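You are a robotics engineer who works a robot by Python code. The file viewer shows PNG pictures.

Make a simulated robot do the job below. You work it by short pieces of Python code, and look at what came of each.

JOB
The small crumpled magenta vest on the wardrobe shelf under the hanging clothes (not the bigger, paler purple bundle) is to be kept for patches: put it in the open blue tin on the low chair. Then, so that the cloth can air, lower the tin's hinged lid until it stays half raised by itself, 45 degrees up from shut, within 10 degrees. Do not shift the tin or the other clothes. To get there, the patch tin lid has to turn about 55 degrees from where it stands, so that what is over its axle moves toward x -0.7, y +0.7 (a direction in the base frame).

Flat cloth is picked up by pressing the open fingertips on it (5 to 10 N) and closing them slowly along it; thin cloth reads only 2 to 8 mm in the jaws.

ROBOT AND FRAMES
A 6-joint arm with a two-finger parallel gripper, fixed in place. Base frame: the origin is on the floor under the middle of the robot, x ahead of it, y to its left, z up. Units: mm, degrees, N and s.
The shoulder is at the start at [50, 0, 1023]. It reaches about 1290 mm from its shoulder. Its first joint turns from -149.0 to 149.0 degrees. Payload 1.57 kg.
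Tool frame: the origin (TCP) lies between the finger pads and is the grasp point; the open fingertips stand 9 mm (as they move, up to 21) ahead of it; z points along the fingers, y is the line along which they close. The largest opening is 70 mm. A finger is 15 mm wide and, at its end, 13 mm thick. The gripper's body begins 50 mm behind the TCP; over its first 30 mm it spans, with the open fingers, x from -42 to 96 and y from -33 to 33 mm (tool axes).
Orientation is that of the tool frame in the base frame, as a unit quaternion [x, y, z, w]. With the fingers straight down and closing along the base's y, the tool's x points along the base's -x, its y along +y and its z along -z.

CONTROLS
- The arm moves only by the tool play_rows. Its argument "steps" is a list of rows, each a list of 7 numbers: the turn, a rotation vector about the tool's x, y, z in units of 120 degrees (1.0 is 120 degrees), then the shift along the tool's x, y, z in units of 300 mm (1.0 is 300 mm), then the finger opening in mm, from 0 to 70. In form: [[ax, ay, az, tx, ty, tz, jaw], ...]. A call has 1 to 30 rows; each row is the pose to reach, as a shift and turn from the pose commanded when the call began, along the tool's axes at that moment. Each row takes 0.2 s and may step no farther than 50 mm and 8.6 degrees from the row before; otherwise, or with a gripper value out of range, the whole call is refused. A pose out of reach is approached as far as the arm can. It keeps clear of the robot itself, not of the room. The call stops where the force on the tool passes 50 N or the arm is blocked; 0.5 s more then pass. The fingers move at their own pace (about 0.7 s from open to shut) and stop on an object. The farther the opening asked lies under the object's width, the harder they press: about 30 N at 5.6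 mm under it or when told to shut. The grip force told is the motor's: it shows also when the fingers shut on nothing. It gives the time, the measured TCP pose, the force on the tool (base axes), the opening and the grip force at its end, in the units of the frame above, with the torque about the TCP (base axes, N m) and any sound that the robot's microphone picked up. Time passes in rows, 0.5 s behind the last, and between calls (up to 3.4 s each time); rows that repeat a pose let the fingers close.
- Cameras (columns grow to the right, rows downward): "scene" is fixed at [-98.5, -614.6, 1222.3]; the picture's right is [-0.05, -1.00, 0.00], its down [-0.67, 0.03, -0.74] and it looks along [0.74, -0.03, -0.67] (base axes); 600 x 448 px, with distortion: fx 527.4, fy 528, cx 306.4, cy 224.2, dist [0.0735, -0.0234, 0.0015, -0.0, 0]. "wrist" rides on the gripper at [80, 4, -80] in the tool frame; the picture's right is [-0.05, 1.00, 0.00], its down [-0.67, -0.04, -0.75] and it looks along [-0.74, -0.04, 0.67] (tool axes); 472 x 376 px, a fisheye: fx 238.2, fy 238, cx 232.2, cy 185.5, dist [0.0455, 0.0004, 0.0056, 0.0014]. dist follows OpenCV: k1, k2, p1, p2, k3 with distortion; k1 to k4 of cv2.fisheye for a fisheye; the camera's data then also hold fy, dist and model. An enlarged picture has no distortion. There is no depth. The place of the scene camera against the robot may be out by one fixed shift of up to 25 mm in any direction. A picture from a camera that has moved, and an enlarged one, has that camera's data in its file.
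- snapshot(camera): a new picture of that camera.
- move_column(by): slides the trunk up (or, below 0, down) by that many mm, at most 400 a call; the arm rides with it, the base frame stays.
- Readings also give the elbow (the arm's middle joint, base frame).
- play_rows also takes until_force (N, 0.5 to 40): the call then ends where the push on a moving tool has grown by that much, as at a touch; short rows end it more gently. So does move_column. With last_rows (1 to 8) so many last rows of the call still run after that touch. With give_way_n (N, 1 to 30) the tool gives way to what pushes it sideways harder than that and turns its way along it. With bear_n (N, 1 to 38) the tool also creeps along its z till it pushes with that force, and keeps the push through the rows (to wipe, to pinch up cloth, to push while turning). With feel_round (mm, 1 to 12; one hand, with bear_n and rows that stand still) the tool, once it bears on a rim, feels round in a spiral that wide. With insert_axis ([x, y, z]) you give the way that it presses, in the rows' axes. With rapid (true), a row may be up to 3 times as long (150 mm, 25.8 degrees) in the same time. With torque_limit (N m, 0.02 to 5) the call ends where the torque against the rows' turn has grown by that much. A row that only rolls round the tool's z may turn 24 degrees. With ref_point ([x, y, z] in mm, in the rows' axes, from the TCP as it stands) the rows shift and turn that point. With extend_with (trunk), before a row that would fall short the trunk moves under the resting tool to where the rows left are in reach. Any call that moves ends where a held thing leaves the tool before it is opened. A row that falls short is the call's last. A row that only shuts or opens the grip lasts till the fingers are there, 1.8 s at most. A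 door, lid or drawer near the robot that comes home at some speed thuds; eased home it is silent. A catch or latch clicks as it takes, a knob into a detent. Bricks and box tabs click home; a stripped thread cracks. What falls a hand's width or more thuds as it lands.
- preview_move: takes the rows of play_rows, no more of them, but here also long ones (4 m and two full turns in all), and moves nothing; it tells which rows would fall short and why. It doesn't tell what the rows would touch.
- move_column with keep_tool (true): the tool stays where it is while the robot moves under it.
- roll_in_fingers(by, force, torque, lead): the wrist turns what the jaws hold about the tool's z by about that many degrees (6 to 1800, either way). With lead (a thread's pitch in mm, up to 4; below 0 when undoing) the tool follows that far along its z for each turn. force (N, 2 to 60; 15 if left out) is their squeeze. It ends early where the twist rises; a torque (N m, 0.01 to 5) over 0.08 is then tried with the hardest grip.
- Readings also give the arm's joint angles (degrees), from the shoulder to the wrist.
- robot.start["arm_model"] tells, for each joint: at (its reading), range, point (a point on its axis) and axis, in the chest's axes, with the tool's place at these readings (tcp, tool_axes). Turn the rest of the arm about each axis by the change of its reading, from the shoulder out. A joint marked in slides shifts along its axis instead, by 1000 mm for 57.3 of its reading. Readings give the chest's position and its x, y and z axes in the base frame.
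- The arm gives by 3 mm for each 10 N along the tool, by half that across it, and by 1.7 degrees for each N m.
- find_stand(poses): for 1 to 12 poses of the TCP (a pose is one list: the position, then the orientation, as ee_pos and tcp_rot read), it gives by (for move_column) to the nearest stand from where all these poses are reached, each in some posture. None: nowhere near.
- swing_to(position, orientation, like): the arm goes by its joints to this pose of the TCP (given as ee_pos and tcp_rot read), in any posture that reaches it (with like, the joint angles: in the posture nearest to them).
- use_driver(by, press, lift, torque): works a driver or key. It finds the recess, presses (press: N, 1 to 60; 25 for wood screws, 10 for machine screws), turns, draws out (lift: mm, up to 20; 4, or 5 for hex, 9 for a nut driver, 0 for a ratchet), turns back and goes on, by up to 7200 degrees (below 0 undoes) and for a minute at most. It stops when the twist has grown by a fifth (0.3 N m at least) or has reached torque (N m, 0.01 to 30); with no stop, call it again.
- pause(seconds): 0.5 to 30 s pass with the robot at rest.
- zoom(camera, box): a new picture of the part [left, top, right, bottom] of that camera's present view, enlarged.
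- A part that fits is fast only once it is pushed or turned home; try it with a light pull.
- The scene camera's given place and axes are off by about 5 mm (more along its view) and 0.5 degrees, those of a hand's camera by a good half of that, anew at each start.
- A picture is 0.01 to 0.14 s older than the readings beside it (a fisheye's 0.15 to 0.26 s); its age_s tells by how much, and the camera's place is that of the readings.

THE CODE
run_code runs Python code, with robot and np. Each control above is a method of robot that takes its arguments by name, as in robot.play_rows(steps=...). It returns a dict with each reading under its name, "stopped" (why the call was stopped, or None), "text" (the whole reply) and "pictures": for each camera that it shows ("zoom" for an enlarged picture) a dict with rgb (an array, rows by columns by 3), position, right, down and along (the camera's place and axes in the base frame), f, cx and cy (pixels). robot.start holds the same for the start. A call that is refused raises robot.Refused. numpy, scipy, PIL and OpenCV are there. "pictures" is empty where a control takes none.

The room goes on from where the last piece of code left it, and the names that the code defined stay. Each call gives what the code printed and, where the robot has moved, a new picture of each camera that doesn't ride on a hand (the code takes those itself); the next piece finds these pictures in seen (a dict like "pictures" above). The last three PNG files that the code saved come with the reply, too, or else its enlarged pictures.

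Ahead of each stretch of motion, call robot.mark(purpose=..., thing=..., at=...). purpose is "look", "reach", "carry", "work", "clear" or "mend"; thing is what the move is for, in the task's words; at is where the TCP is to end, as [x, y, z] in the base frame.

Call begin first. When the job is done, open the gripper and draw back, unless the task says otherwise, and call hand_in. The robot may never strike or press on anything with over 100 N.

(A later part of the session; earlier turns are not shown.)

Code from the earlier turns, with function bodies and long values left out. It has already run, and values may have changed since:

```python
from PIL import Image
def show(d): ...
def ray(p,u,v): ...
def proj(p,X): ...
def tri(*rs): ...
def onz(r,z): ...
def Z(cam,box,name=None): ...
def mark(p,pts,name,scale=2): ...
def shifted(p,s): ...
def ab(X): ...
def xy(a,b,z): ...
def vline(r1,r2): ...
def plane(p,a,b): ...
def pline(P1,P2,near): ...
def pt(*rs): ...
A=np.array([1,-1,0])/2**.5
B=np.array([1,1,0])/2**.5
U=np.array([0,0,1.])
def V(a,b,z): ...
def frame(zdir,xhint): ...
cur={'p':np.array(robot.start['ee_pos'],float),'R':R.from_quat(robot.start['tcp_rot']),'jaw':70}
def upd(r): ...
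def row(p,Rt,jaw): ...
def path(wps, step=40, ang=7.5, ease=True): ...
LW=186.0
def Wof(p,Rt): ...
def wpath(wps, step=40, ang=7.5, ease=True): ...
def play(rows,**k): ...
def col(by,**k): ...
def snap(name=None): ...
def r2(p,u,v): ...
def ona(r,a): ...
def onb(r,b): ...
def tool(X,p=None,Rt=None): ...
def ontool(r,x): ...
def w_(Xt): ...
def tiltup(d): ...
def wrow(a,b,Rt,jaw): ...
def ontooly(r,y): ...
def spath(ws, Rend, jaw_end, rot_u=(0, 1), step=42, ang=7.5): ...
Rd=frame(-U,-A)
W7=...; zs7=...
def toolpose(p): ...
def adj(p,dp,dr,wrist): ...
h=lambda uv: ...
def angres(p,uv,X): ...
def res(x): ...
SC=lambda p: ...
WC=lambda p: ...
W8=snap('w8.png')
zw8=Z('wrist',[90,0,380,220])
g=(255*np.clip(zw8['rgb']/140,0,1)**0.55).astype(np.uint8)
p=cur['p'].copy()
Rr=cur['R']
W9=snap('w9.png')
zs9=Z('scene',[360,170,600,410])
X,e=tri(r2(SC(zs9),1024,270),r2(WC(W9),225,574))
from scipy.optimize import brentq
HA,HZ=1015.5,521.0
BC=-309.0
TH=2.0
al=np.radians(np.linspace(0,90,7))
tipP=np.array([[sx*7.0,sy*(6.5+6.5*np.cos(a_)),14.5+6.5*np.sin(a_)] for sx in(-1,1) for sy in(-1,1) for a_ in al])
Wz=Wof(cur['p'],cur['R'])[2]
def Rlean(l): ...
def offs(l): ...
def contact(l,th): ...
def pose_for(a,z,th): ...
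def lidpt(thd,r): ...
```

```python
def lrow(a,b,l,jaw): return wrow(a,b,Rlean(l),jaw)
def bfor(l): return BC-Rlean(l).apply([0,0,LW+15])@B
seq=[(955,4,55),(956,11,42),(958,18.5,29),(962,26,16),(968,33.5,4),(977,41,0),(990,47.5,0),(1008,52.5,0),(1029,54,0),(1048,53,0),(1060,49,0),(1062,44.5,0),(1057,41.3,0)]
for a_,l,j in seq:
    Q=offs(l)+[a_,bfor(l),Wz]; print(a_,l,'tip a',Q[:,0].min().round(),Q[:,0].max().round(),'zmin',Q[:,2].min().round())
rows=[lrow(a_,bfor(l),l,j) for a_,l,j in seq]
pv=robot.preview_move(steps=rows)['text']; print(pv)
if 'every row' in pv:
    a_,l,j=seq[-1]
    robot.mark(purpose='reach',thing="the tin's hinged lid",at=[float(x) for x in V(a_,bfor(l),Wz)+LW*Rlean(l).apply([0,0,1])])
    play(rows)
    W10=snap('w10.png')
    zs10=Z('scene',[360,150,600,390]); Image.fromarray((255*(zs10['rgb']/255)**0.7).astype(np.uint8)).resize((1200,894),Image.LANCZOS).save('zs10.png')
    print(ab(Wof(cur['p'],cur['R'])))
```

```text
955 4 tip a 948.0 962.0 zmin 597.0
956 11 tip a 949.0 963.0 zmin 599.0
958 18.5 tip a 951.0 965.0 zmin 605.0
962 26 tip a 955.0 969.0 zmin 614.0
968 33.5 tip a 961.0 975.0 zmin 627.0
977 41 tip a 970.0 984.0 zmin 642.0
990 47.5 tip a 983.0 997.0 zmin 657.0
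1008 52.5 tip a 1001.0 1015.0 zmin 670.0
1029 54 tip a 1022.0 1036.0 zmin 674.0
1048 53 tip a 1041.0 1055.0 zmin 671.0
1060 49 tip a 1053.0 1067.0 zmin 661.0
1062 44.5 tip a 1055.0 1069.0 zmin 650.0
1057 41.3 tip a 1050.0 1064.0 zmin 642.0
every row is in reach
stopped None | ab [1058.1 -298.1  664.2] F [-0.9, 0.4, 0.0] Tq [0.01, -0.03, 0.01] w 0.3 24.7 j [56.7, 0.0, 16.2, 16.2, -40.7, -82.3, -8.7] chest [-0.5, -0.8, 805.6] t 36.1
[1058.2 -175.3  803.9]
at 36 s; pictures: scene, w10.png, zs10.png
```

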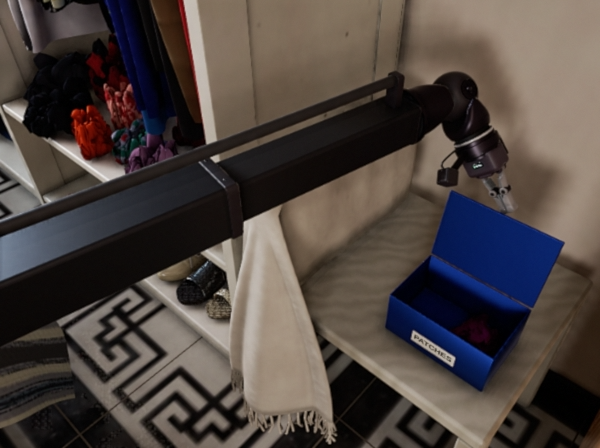

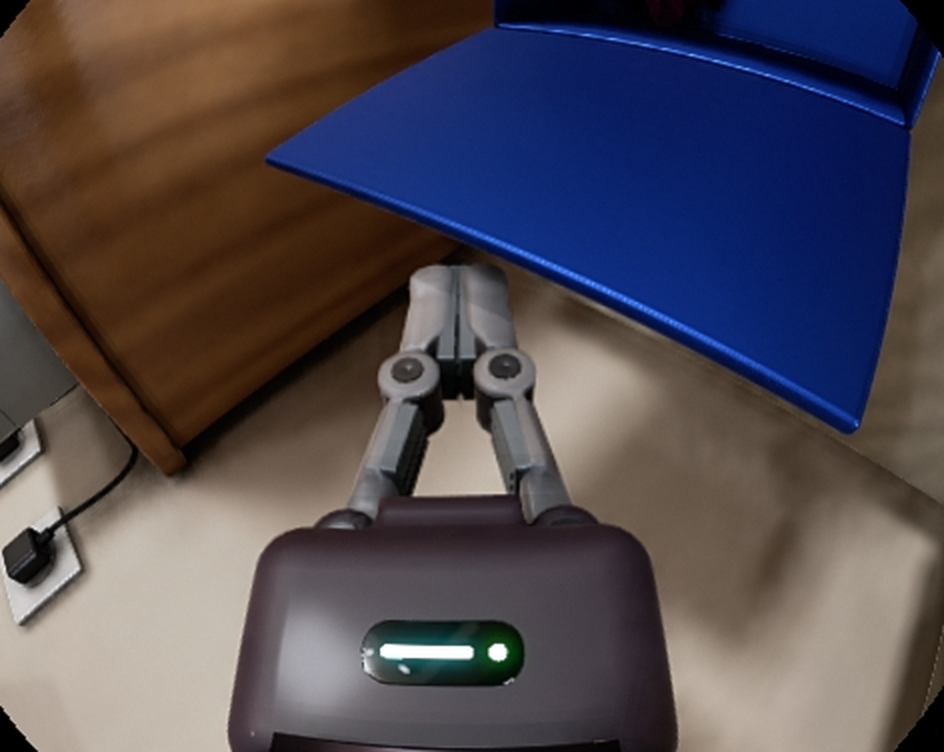

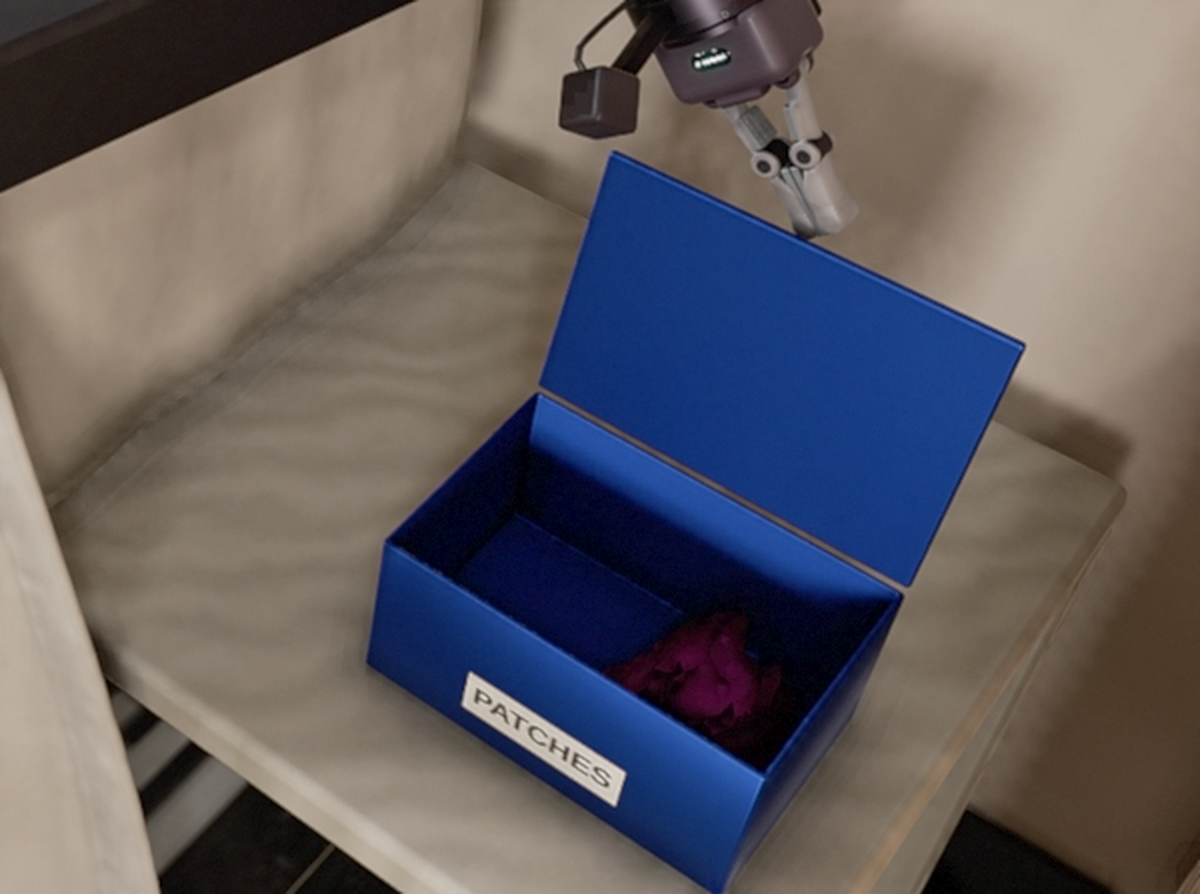

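```python
for nm,a,b in [('top R',(1025,346),(266,160)),('top L',(613,152),(856,430)),('kn+',(765,164),(504,367)),('kn-',(805,155),(406,369)),('tip',(806,238),(498,270))]:
    X,e=tri(r2(SC(zs10),*a),r2(WC(W10),*b)); print(nm,ab(X),tool(X),e)
Q=cur['p']+cur['R'].apply(tipP); print(ab(Q[np.argmin(Q[:,2])]))
```

```text
top R [1037.8 -404.5  654.2] [ 20.1 -73.4  77.8] [0.3, 0.3]
top L [1036.8 -217.7  655.6] [ 21.4  66.  -46.6] [0.5, 0.5]
kn+ [1047.9 -280.4  675. ] [ 10.3   6.2 -19.8] [0.6, 0.6]
kn- [1048.3 -295.4  687.3] [  9.8 -13.2 -19.2] [0.8, 0.8]
tip [1052.1 -305.3  645.4] [ 6.   7.  18.8] [0.0, 0.0]
[1051.1 -302.4  642.5]
at 36 s; pictures: none, as the robot has not moved
```

```python
def arc(ths):
    out=[]
    for thd in ths:
        r_=np.interp(thd,[45,100],[113,121.5]); a,z,th=lidpt(thd,r_); wa,wb,l=pose_for(a,z,th); out.append(lrow(wa,wb,l,0))
    return out
a,z,th=lidpt(45,113); wa,wb,l=pose_for(a,z,th)
robot.mark(purpose='work',thing="the tin's hinged lid",at=[float(x) for x in V(wa,wb,Wz)+LW*Rlean(l).apply([0,0,1])])
rows=arc([103,101,99,96.5,94,91,88,85,82,79,76.5,75])
pv=robot.preview_move(steps=rows)['text']; print(pv)
if 'every row' in pv:
    r=play(rows,until_force=8)
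    W11=snap('w11.png')
    zs11=Z('scene',[360,170,600,410]); Image.fromarray((255*(zs11['rgb']/255)**0.7).astype(np.uint8)).resize((1200,894),Image.LANCZOS).save('zs11.png')
```

```text
every row is in reach
stopped None | ab [ 994.1 -301.6  657.6] F [0.3, -0.3, 0.2] Tq [-0.01, 0.0, -0.02] w 0.3 23.8 j [58.0, 0.0, 14.4, 14.4, -37.4, -81.8, -10.6] chest [1.0, 0.1, 803.8] t 39.2
at 39 s; pictures: scene, w11.png, zs11.png
```

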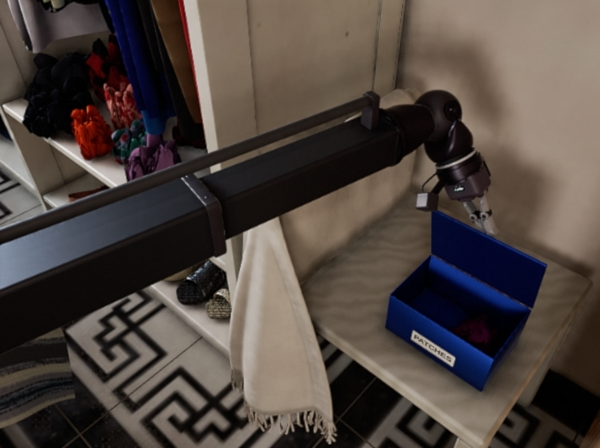

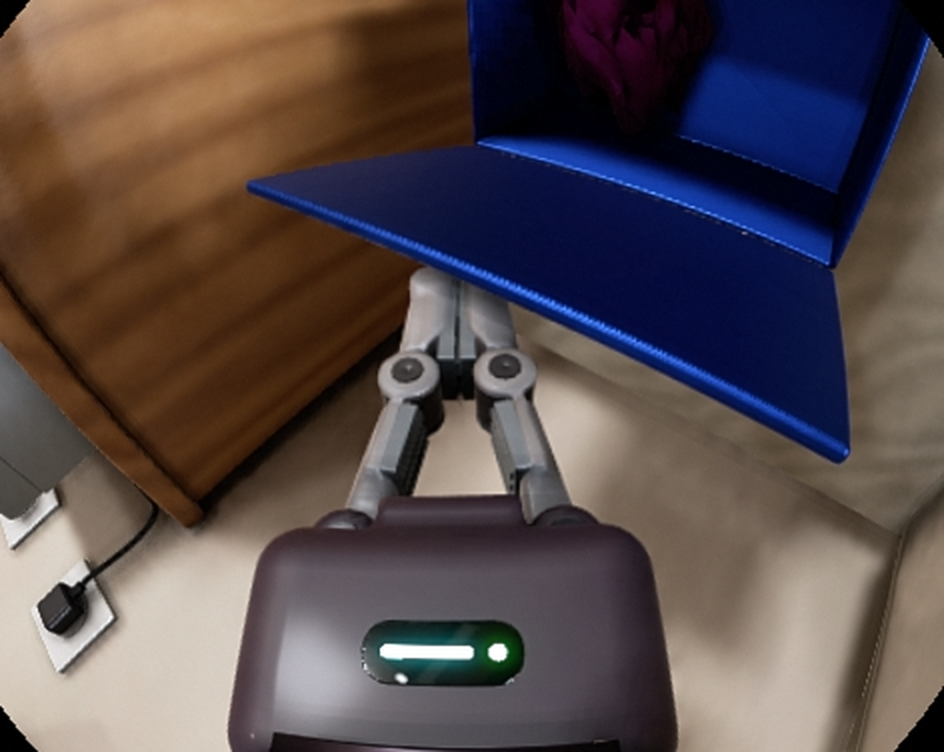

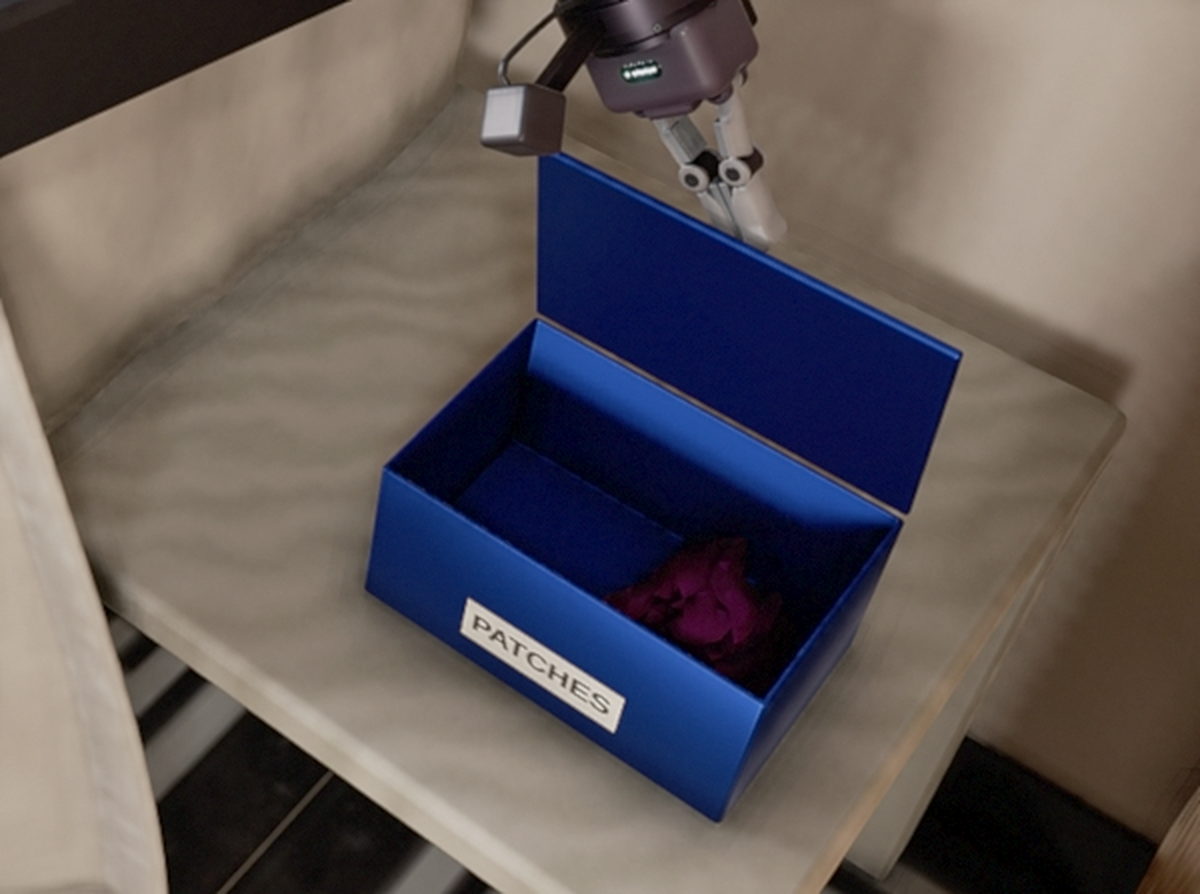

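```python
def ang(X):
    q=ab(X); return round(float(np.degrees(np.arctan2(q[2]-HZ,HA-q[0]))),1), round(float(np.hypot(q[2]-HZ,HA-q[0])),1)
X,e=tri(r2(SC(zs11),961,355),r2(WC(W11),247,186)); print(ab(X),e,ang(X)); now=ang(X)[0]
off=float(np.clip(75-now,-3,3)); print('offset',off)
end=45.5+off
rows=arc([73,70.5,67.5,64.5,61.5,58.5,55.5,53]+list(np.interp([0.35,0.65,0.87,1],[0,1],[53,end])))
pv=robot.preview_move(steps=rows)['text']; print(pv)
if 'every row' in pv and abs(now-75)<6:
    r=play(rows,until_force=8)
    W12=snap('w12.png')
    zs12=Z('scene',[360,170,600,410]); Image.fromarray((255*(zs12['rgb']/255)**0.7).astype(np.uint8)).resize((1200,894),Image.LANCZOS).save('zs12.png')
```

```text
[ 981.2 -404.2  651.2] [0.5, 0.5] (75.2, 134.6)
offset -0.20000000000000284
every row is in reach
stopped None | ab [ 944.  -305.9  626.4] F [0.4, 1.6, 0.2] Tq [-0.01, -0.02, 0.02] w 0.3 24.7 j [62.7, 0.0, 13.6, 13.6, -15.0, -85.2, -17.0] chest [-0.1, 0.5, 805.8] t 42.2
at 42 s; pictures: scene, w12.png, zs12.png
```

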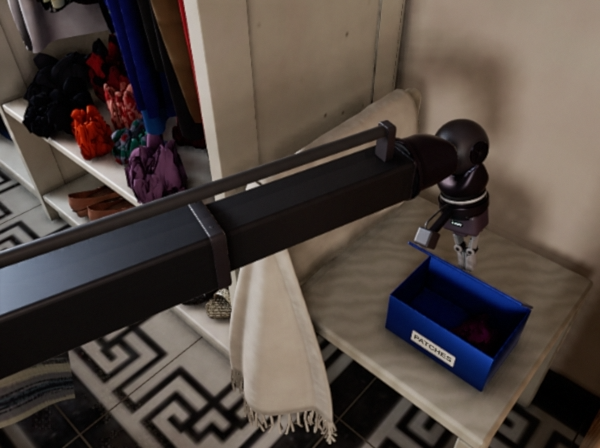

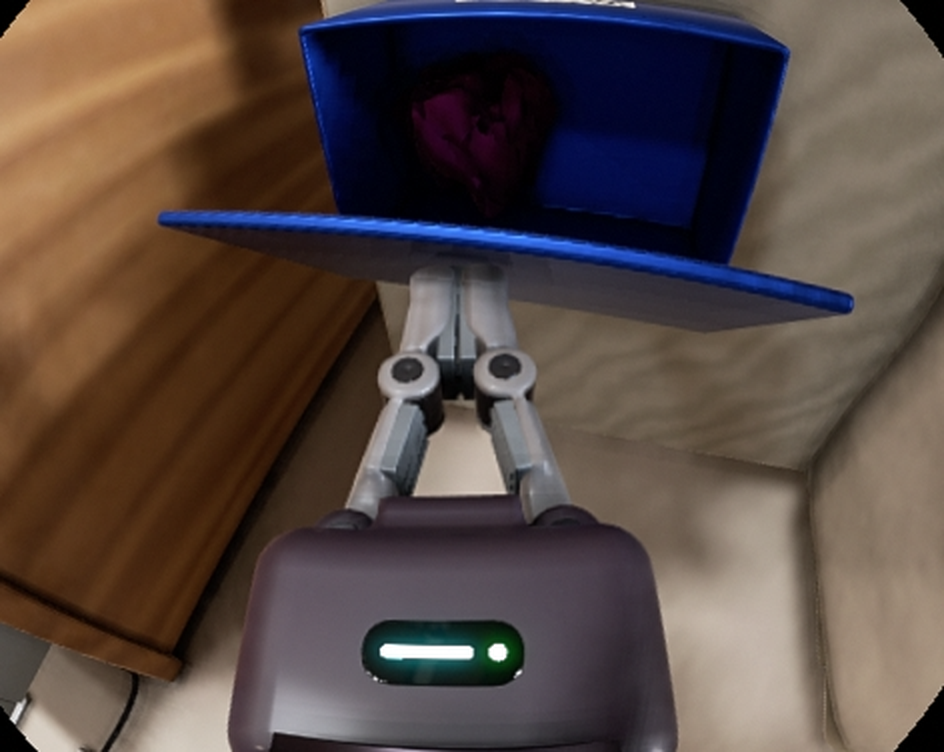

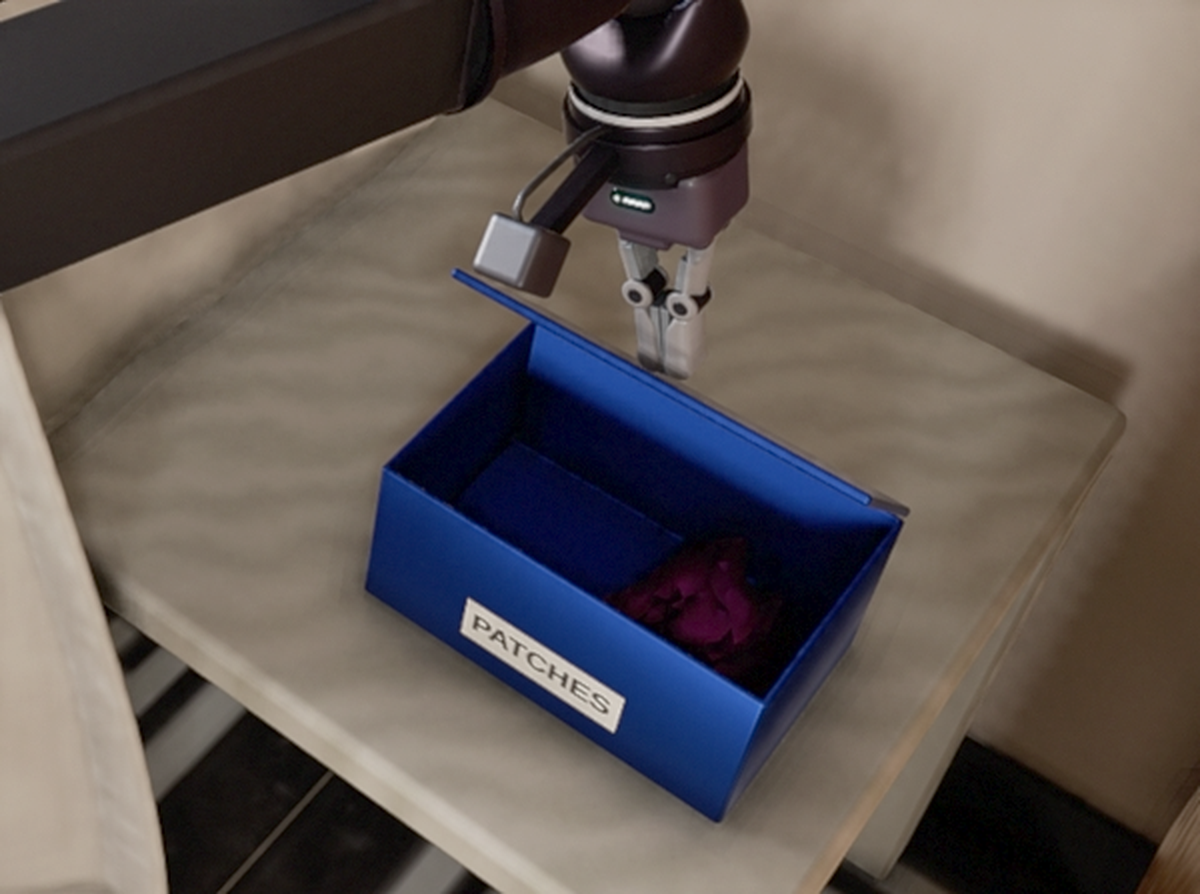

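```python
angs=[]
for a,b in [((870,500),(159,219)),((453,273),(853,303))]:
    X,e=tri(r2(SC(zs12),*a),r2(WC(W12),*b)); print(ab(X),e,ang(X)); angs.append(ang(X)[0])
if abs(np.mean(angs)-45)<4:
    w0=ab(Wof(cur['p'],cur['R']))
    robot.mark(purpose='clear',thing="the tin's hinged lid",at=[float(x) for x in V(790,-260,w0[2]+120-LW)])
    col(120)
    rows=wpath([((790,-260),Rd,70)],step=32)
    pv=robot.preview_move(steps=rows)['text']; print(pv)
    if 'every row' in pv: play(rows)
    W13=snap('w13.png')
    zs13=Z('scene',[360,170,600,410]); Image.fromarray((255*(zs13['rgb']/255)**0.7).astype(np.uint8)).resize((1200,894),Image.LANCZOS).save('zs13.png')
```

```text
[ 922.1 -404.3  616.6] [0.2, 0.2] (45.7, 133.7)
[ 924.4 -214.   613.3] [0.3, 0.3] (45.4, 129.7)
stopped None | ab [ 944.8 -304.1  744.9] F [0.1, -0.3, 0.6] Tq [0.0, 0.01, -0.03] w 0.3 24.8 j [62.6, 0.0, 13.6, 13.6, -15.1, -85.2, -17.0] chest [-0.3, -0.1, 925.9] t 44.1
every row is in reach
stopped None | ab [ 788.1 -259.1  739.3] F [-0.3, 0.0, 0.7] Tq [-0.01, 0.01, -0.02] w 69.6 0.1 j [66.4, 0.0, 9.4, 9.4, 0.1, -89.9, -21.0] chest [-0.2, -0.2, 926.2] t 45.8
at 46 s; pictures: scene, w13.png, zs13.png
```

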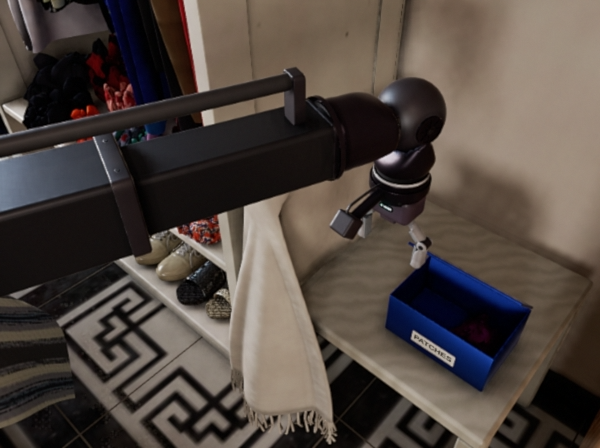

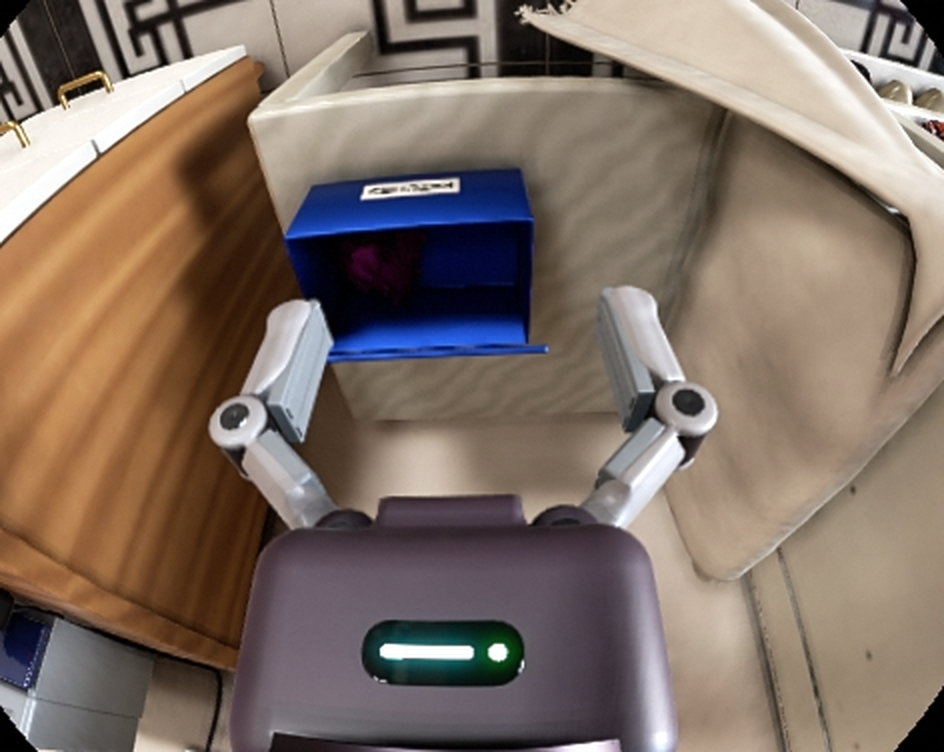

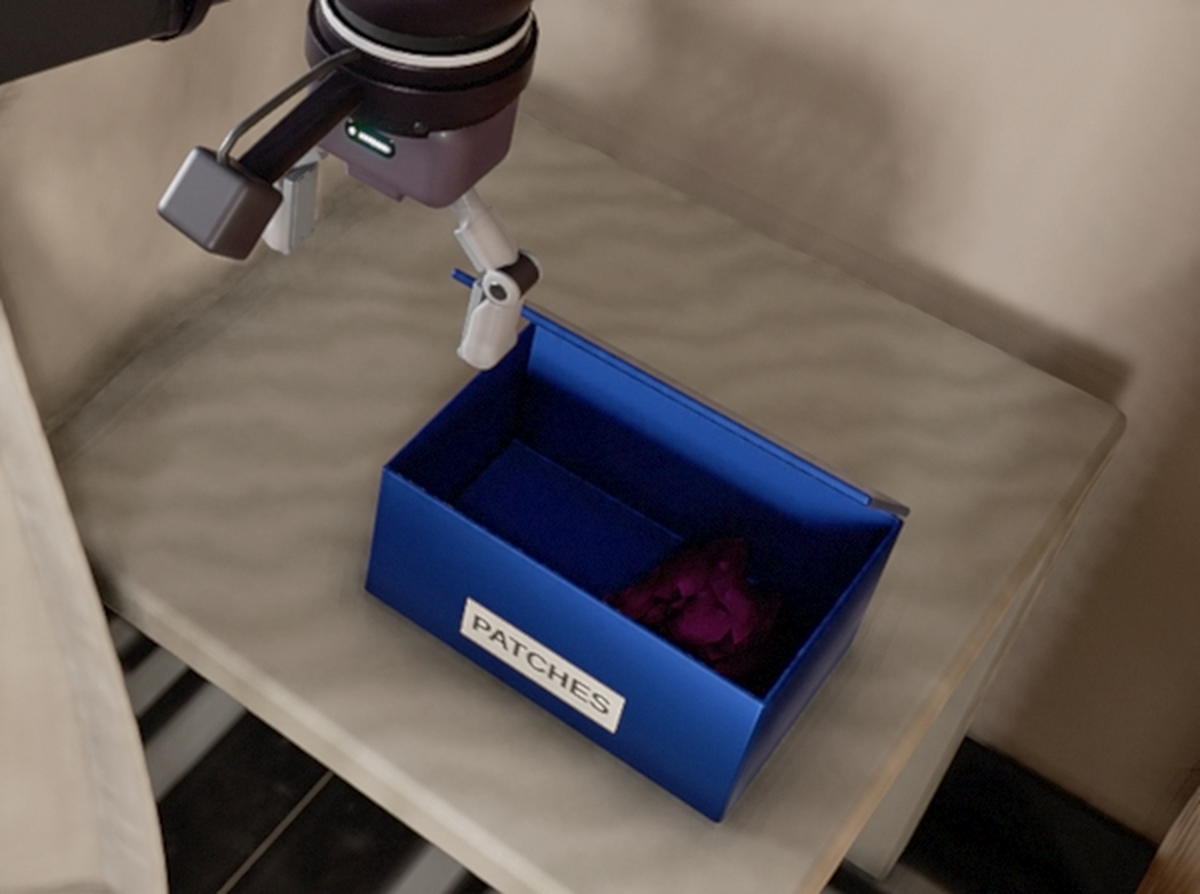

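Request:
hand_in()

```text
Handed in.
```

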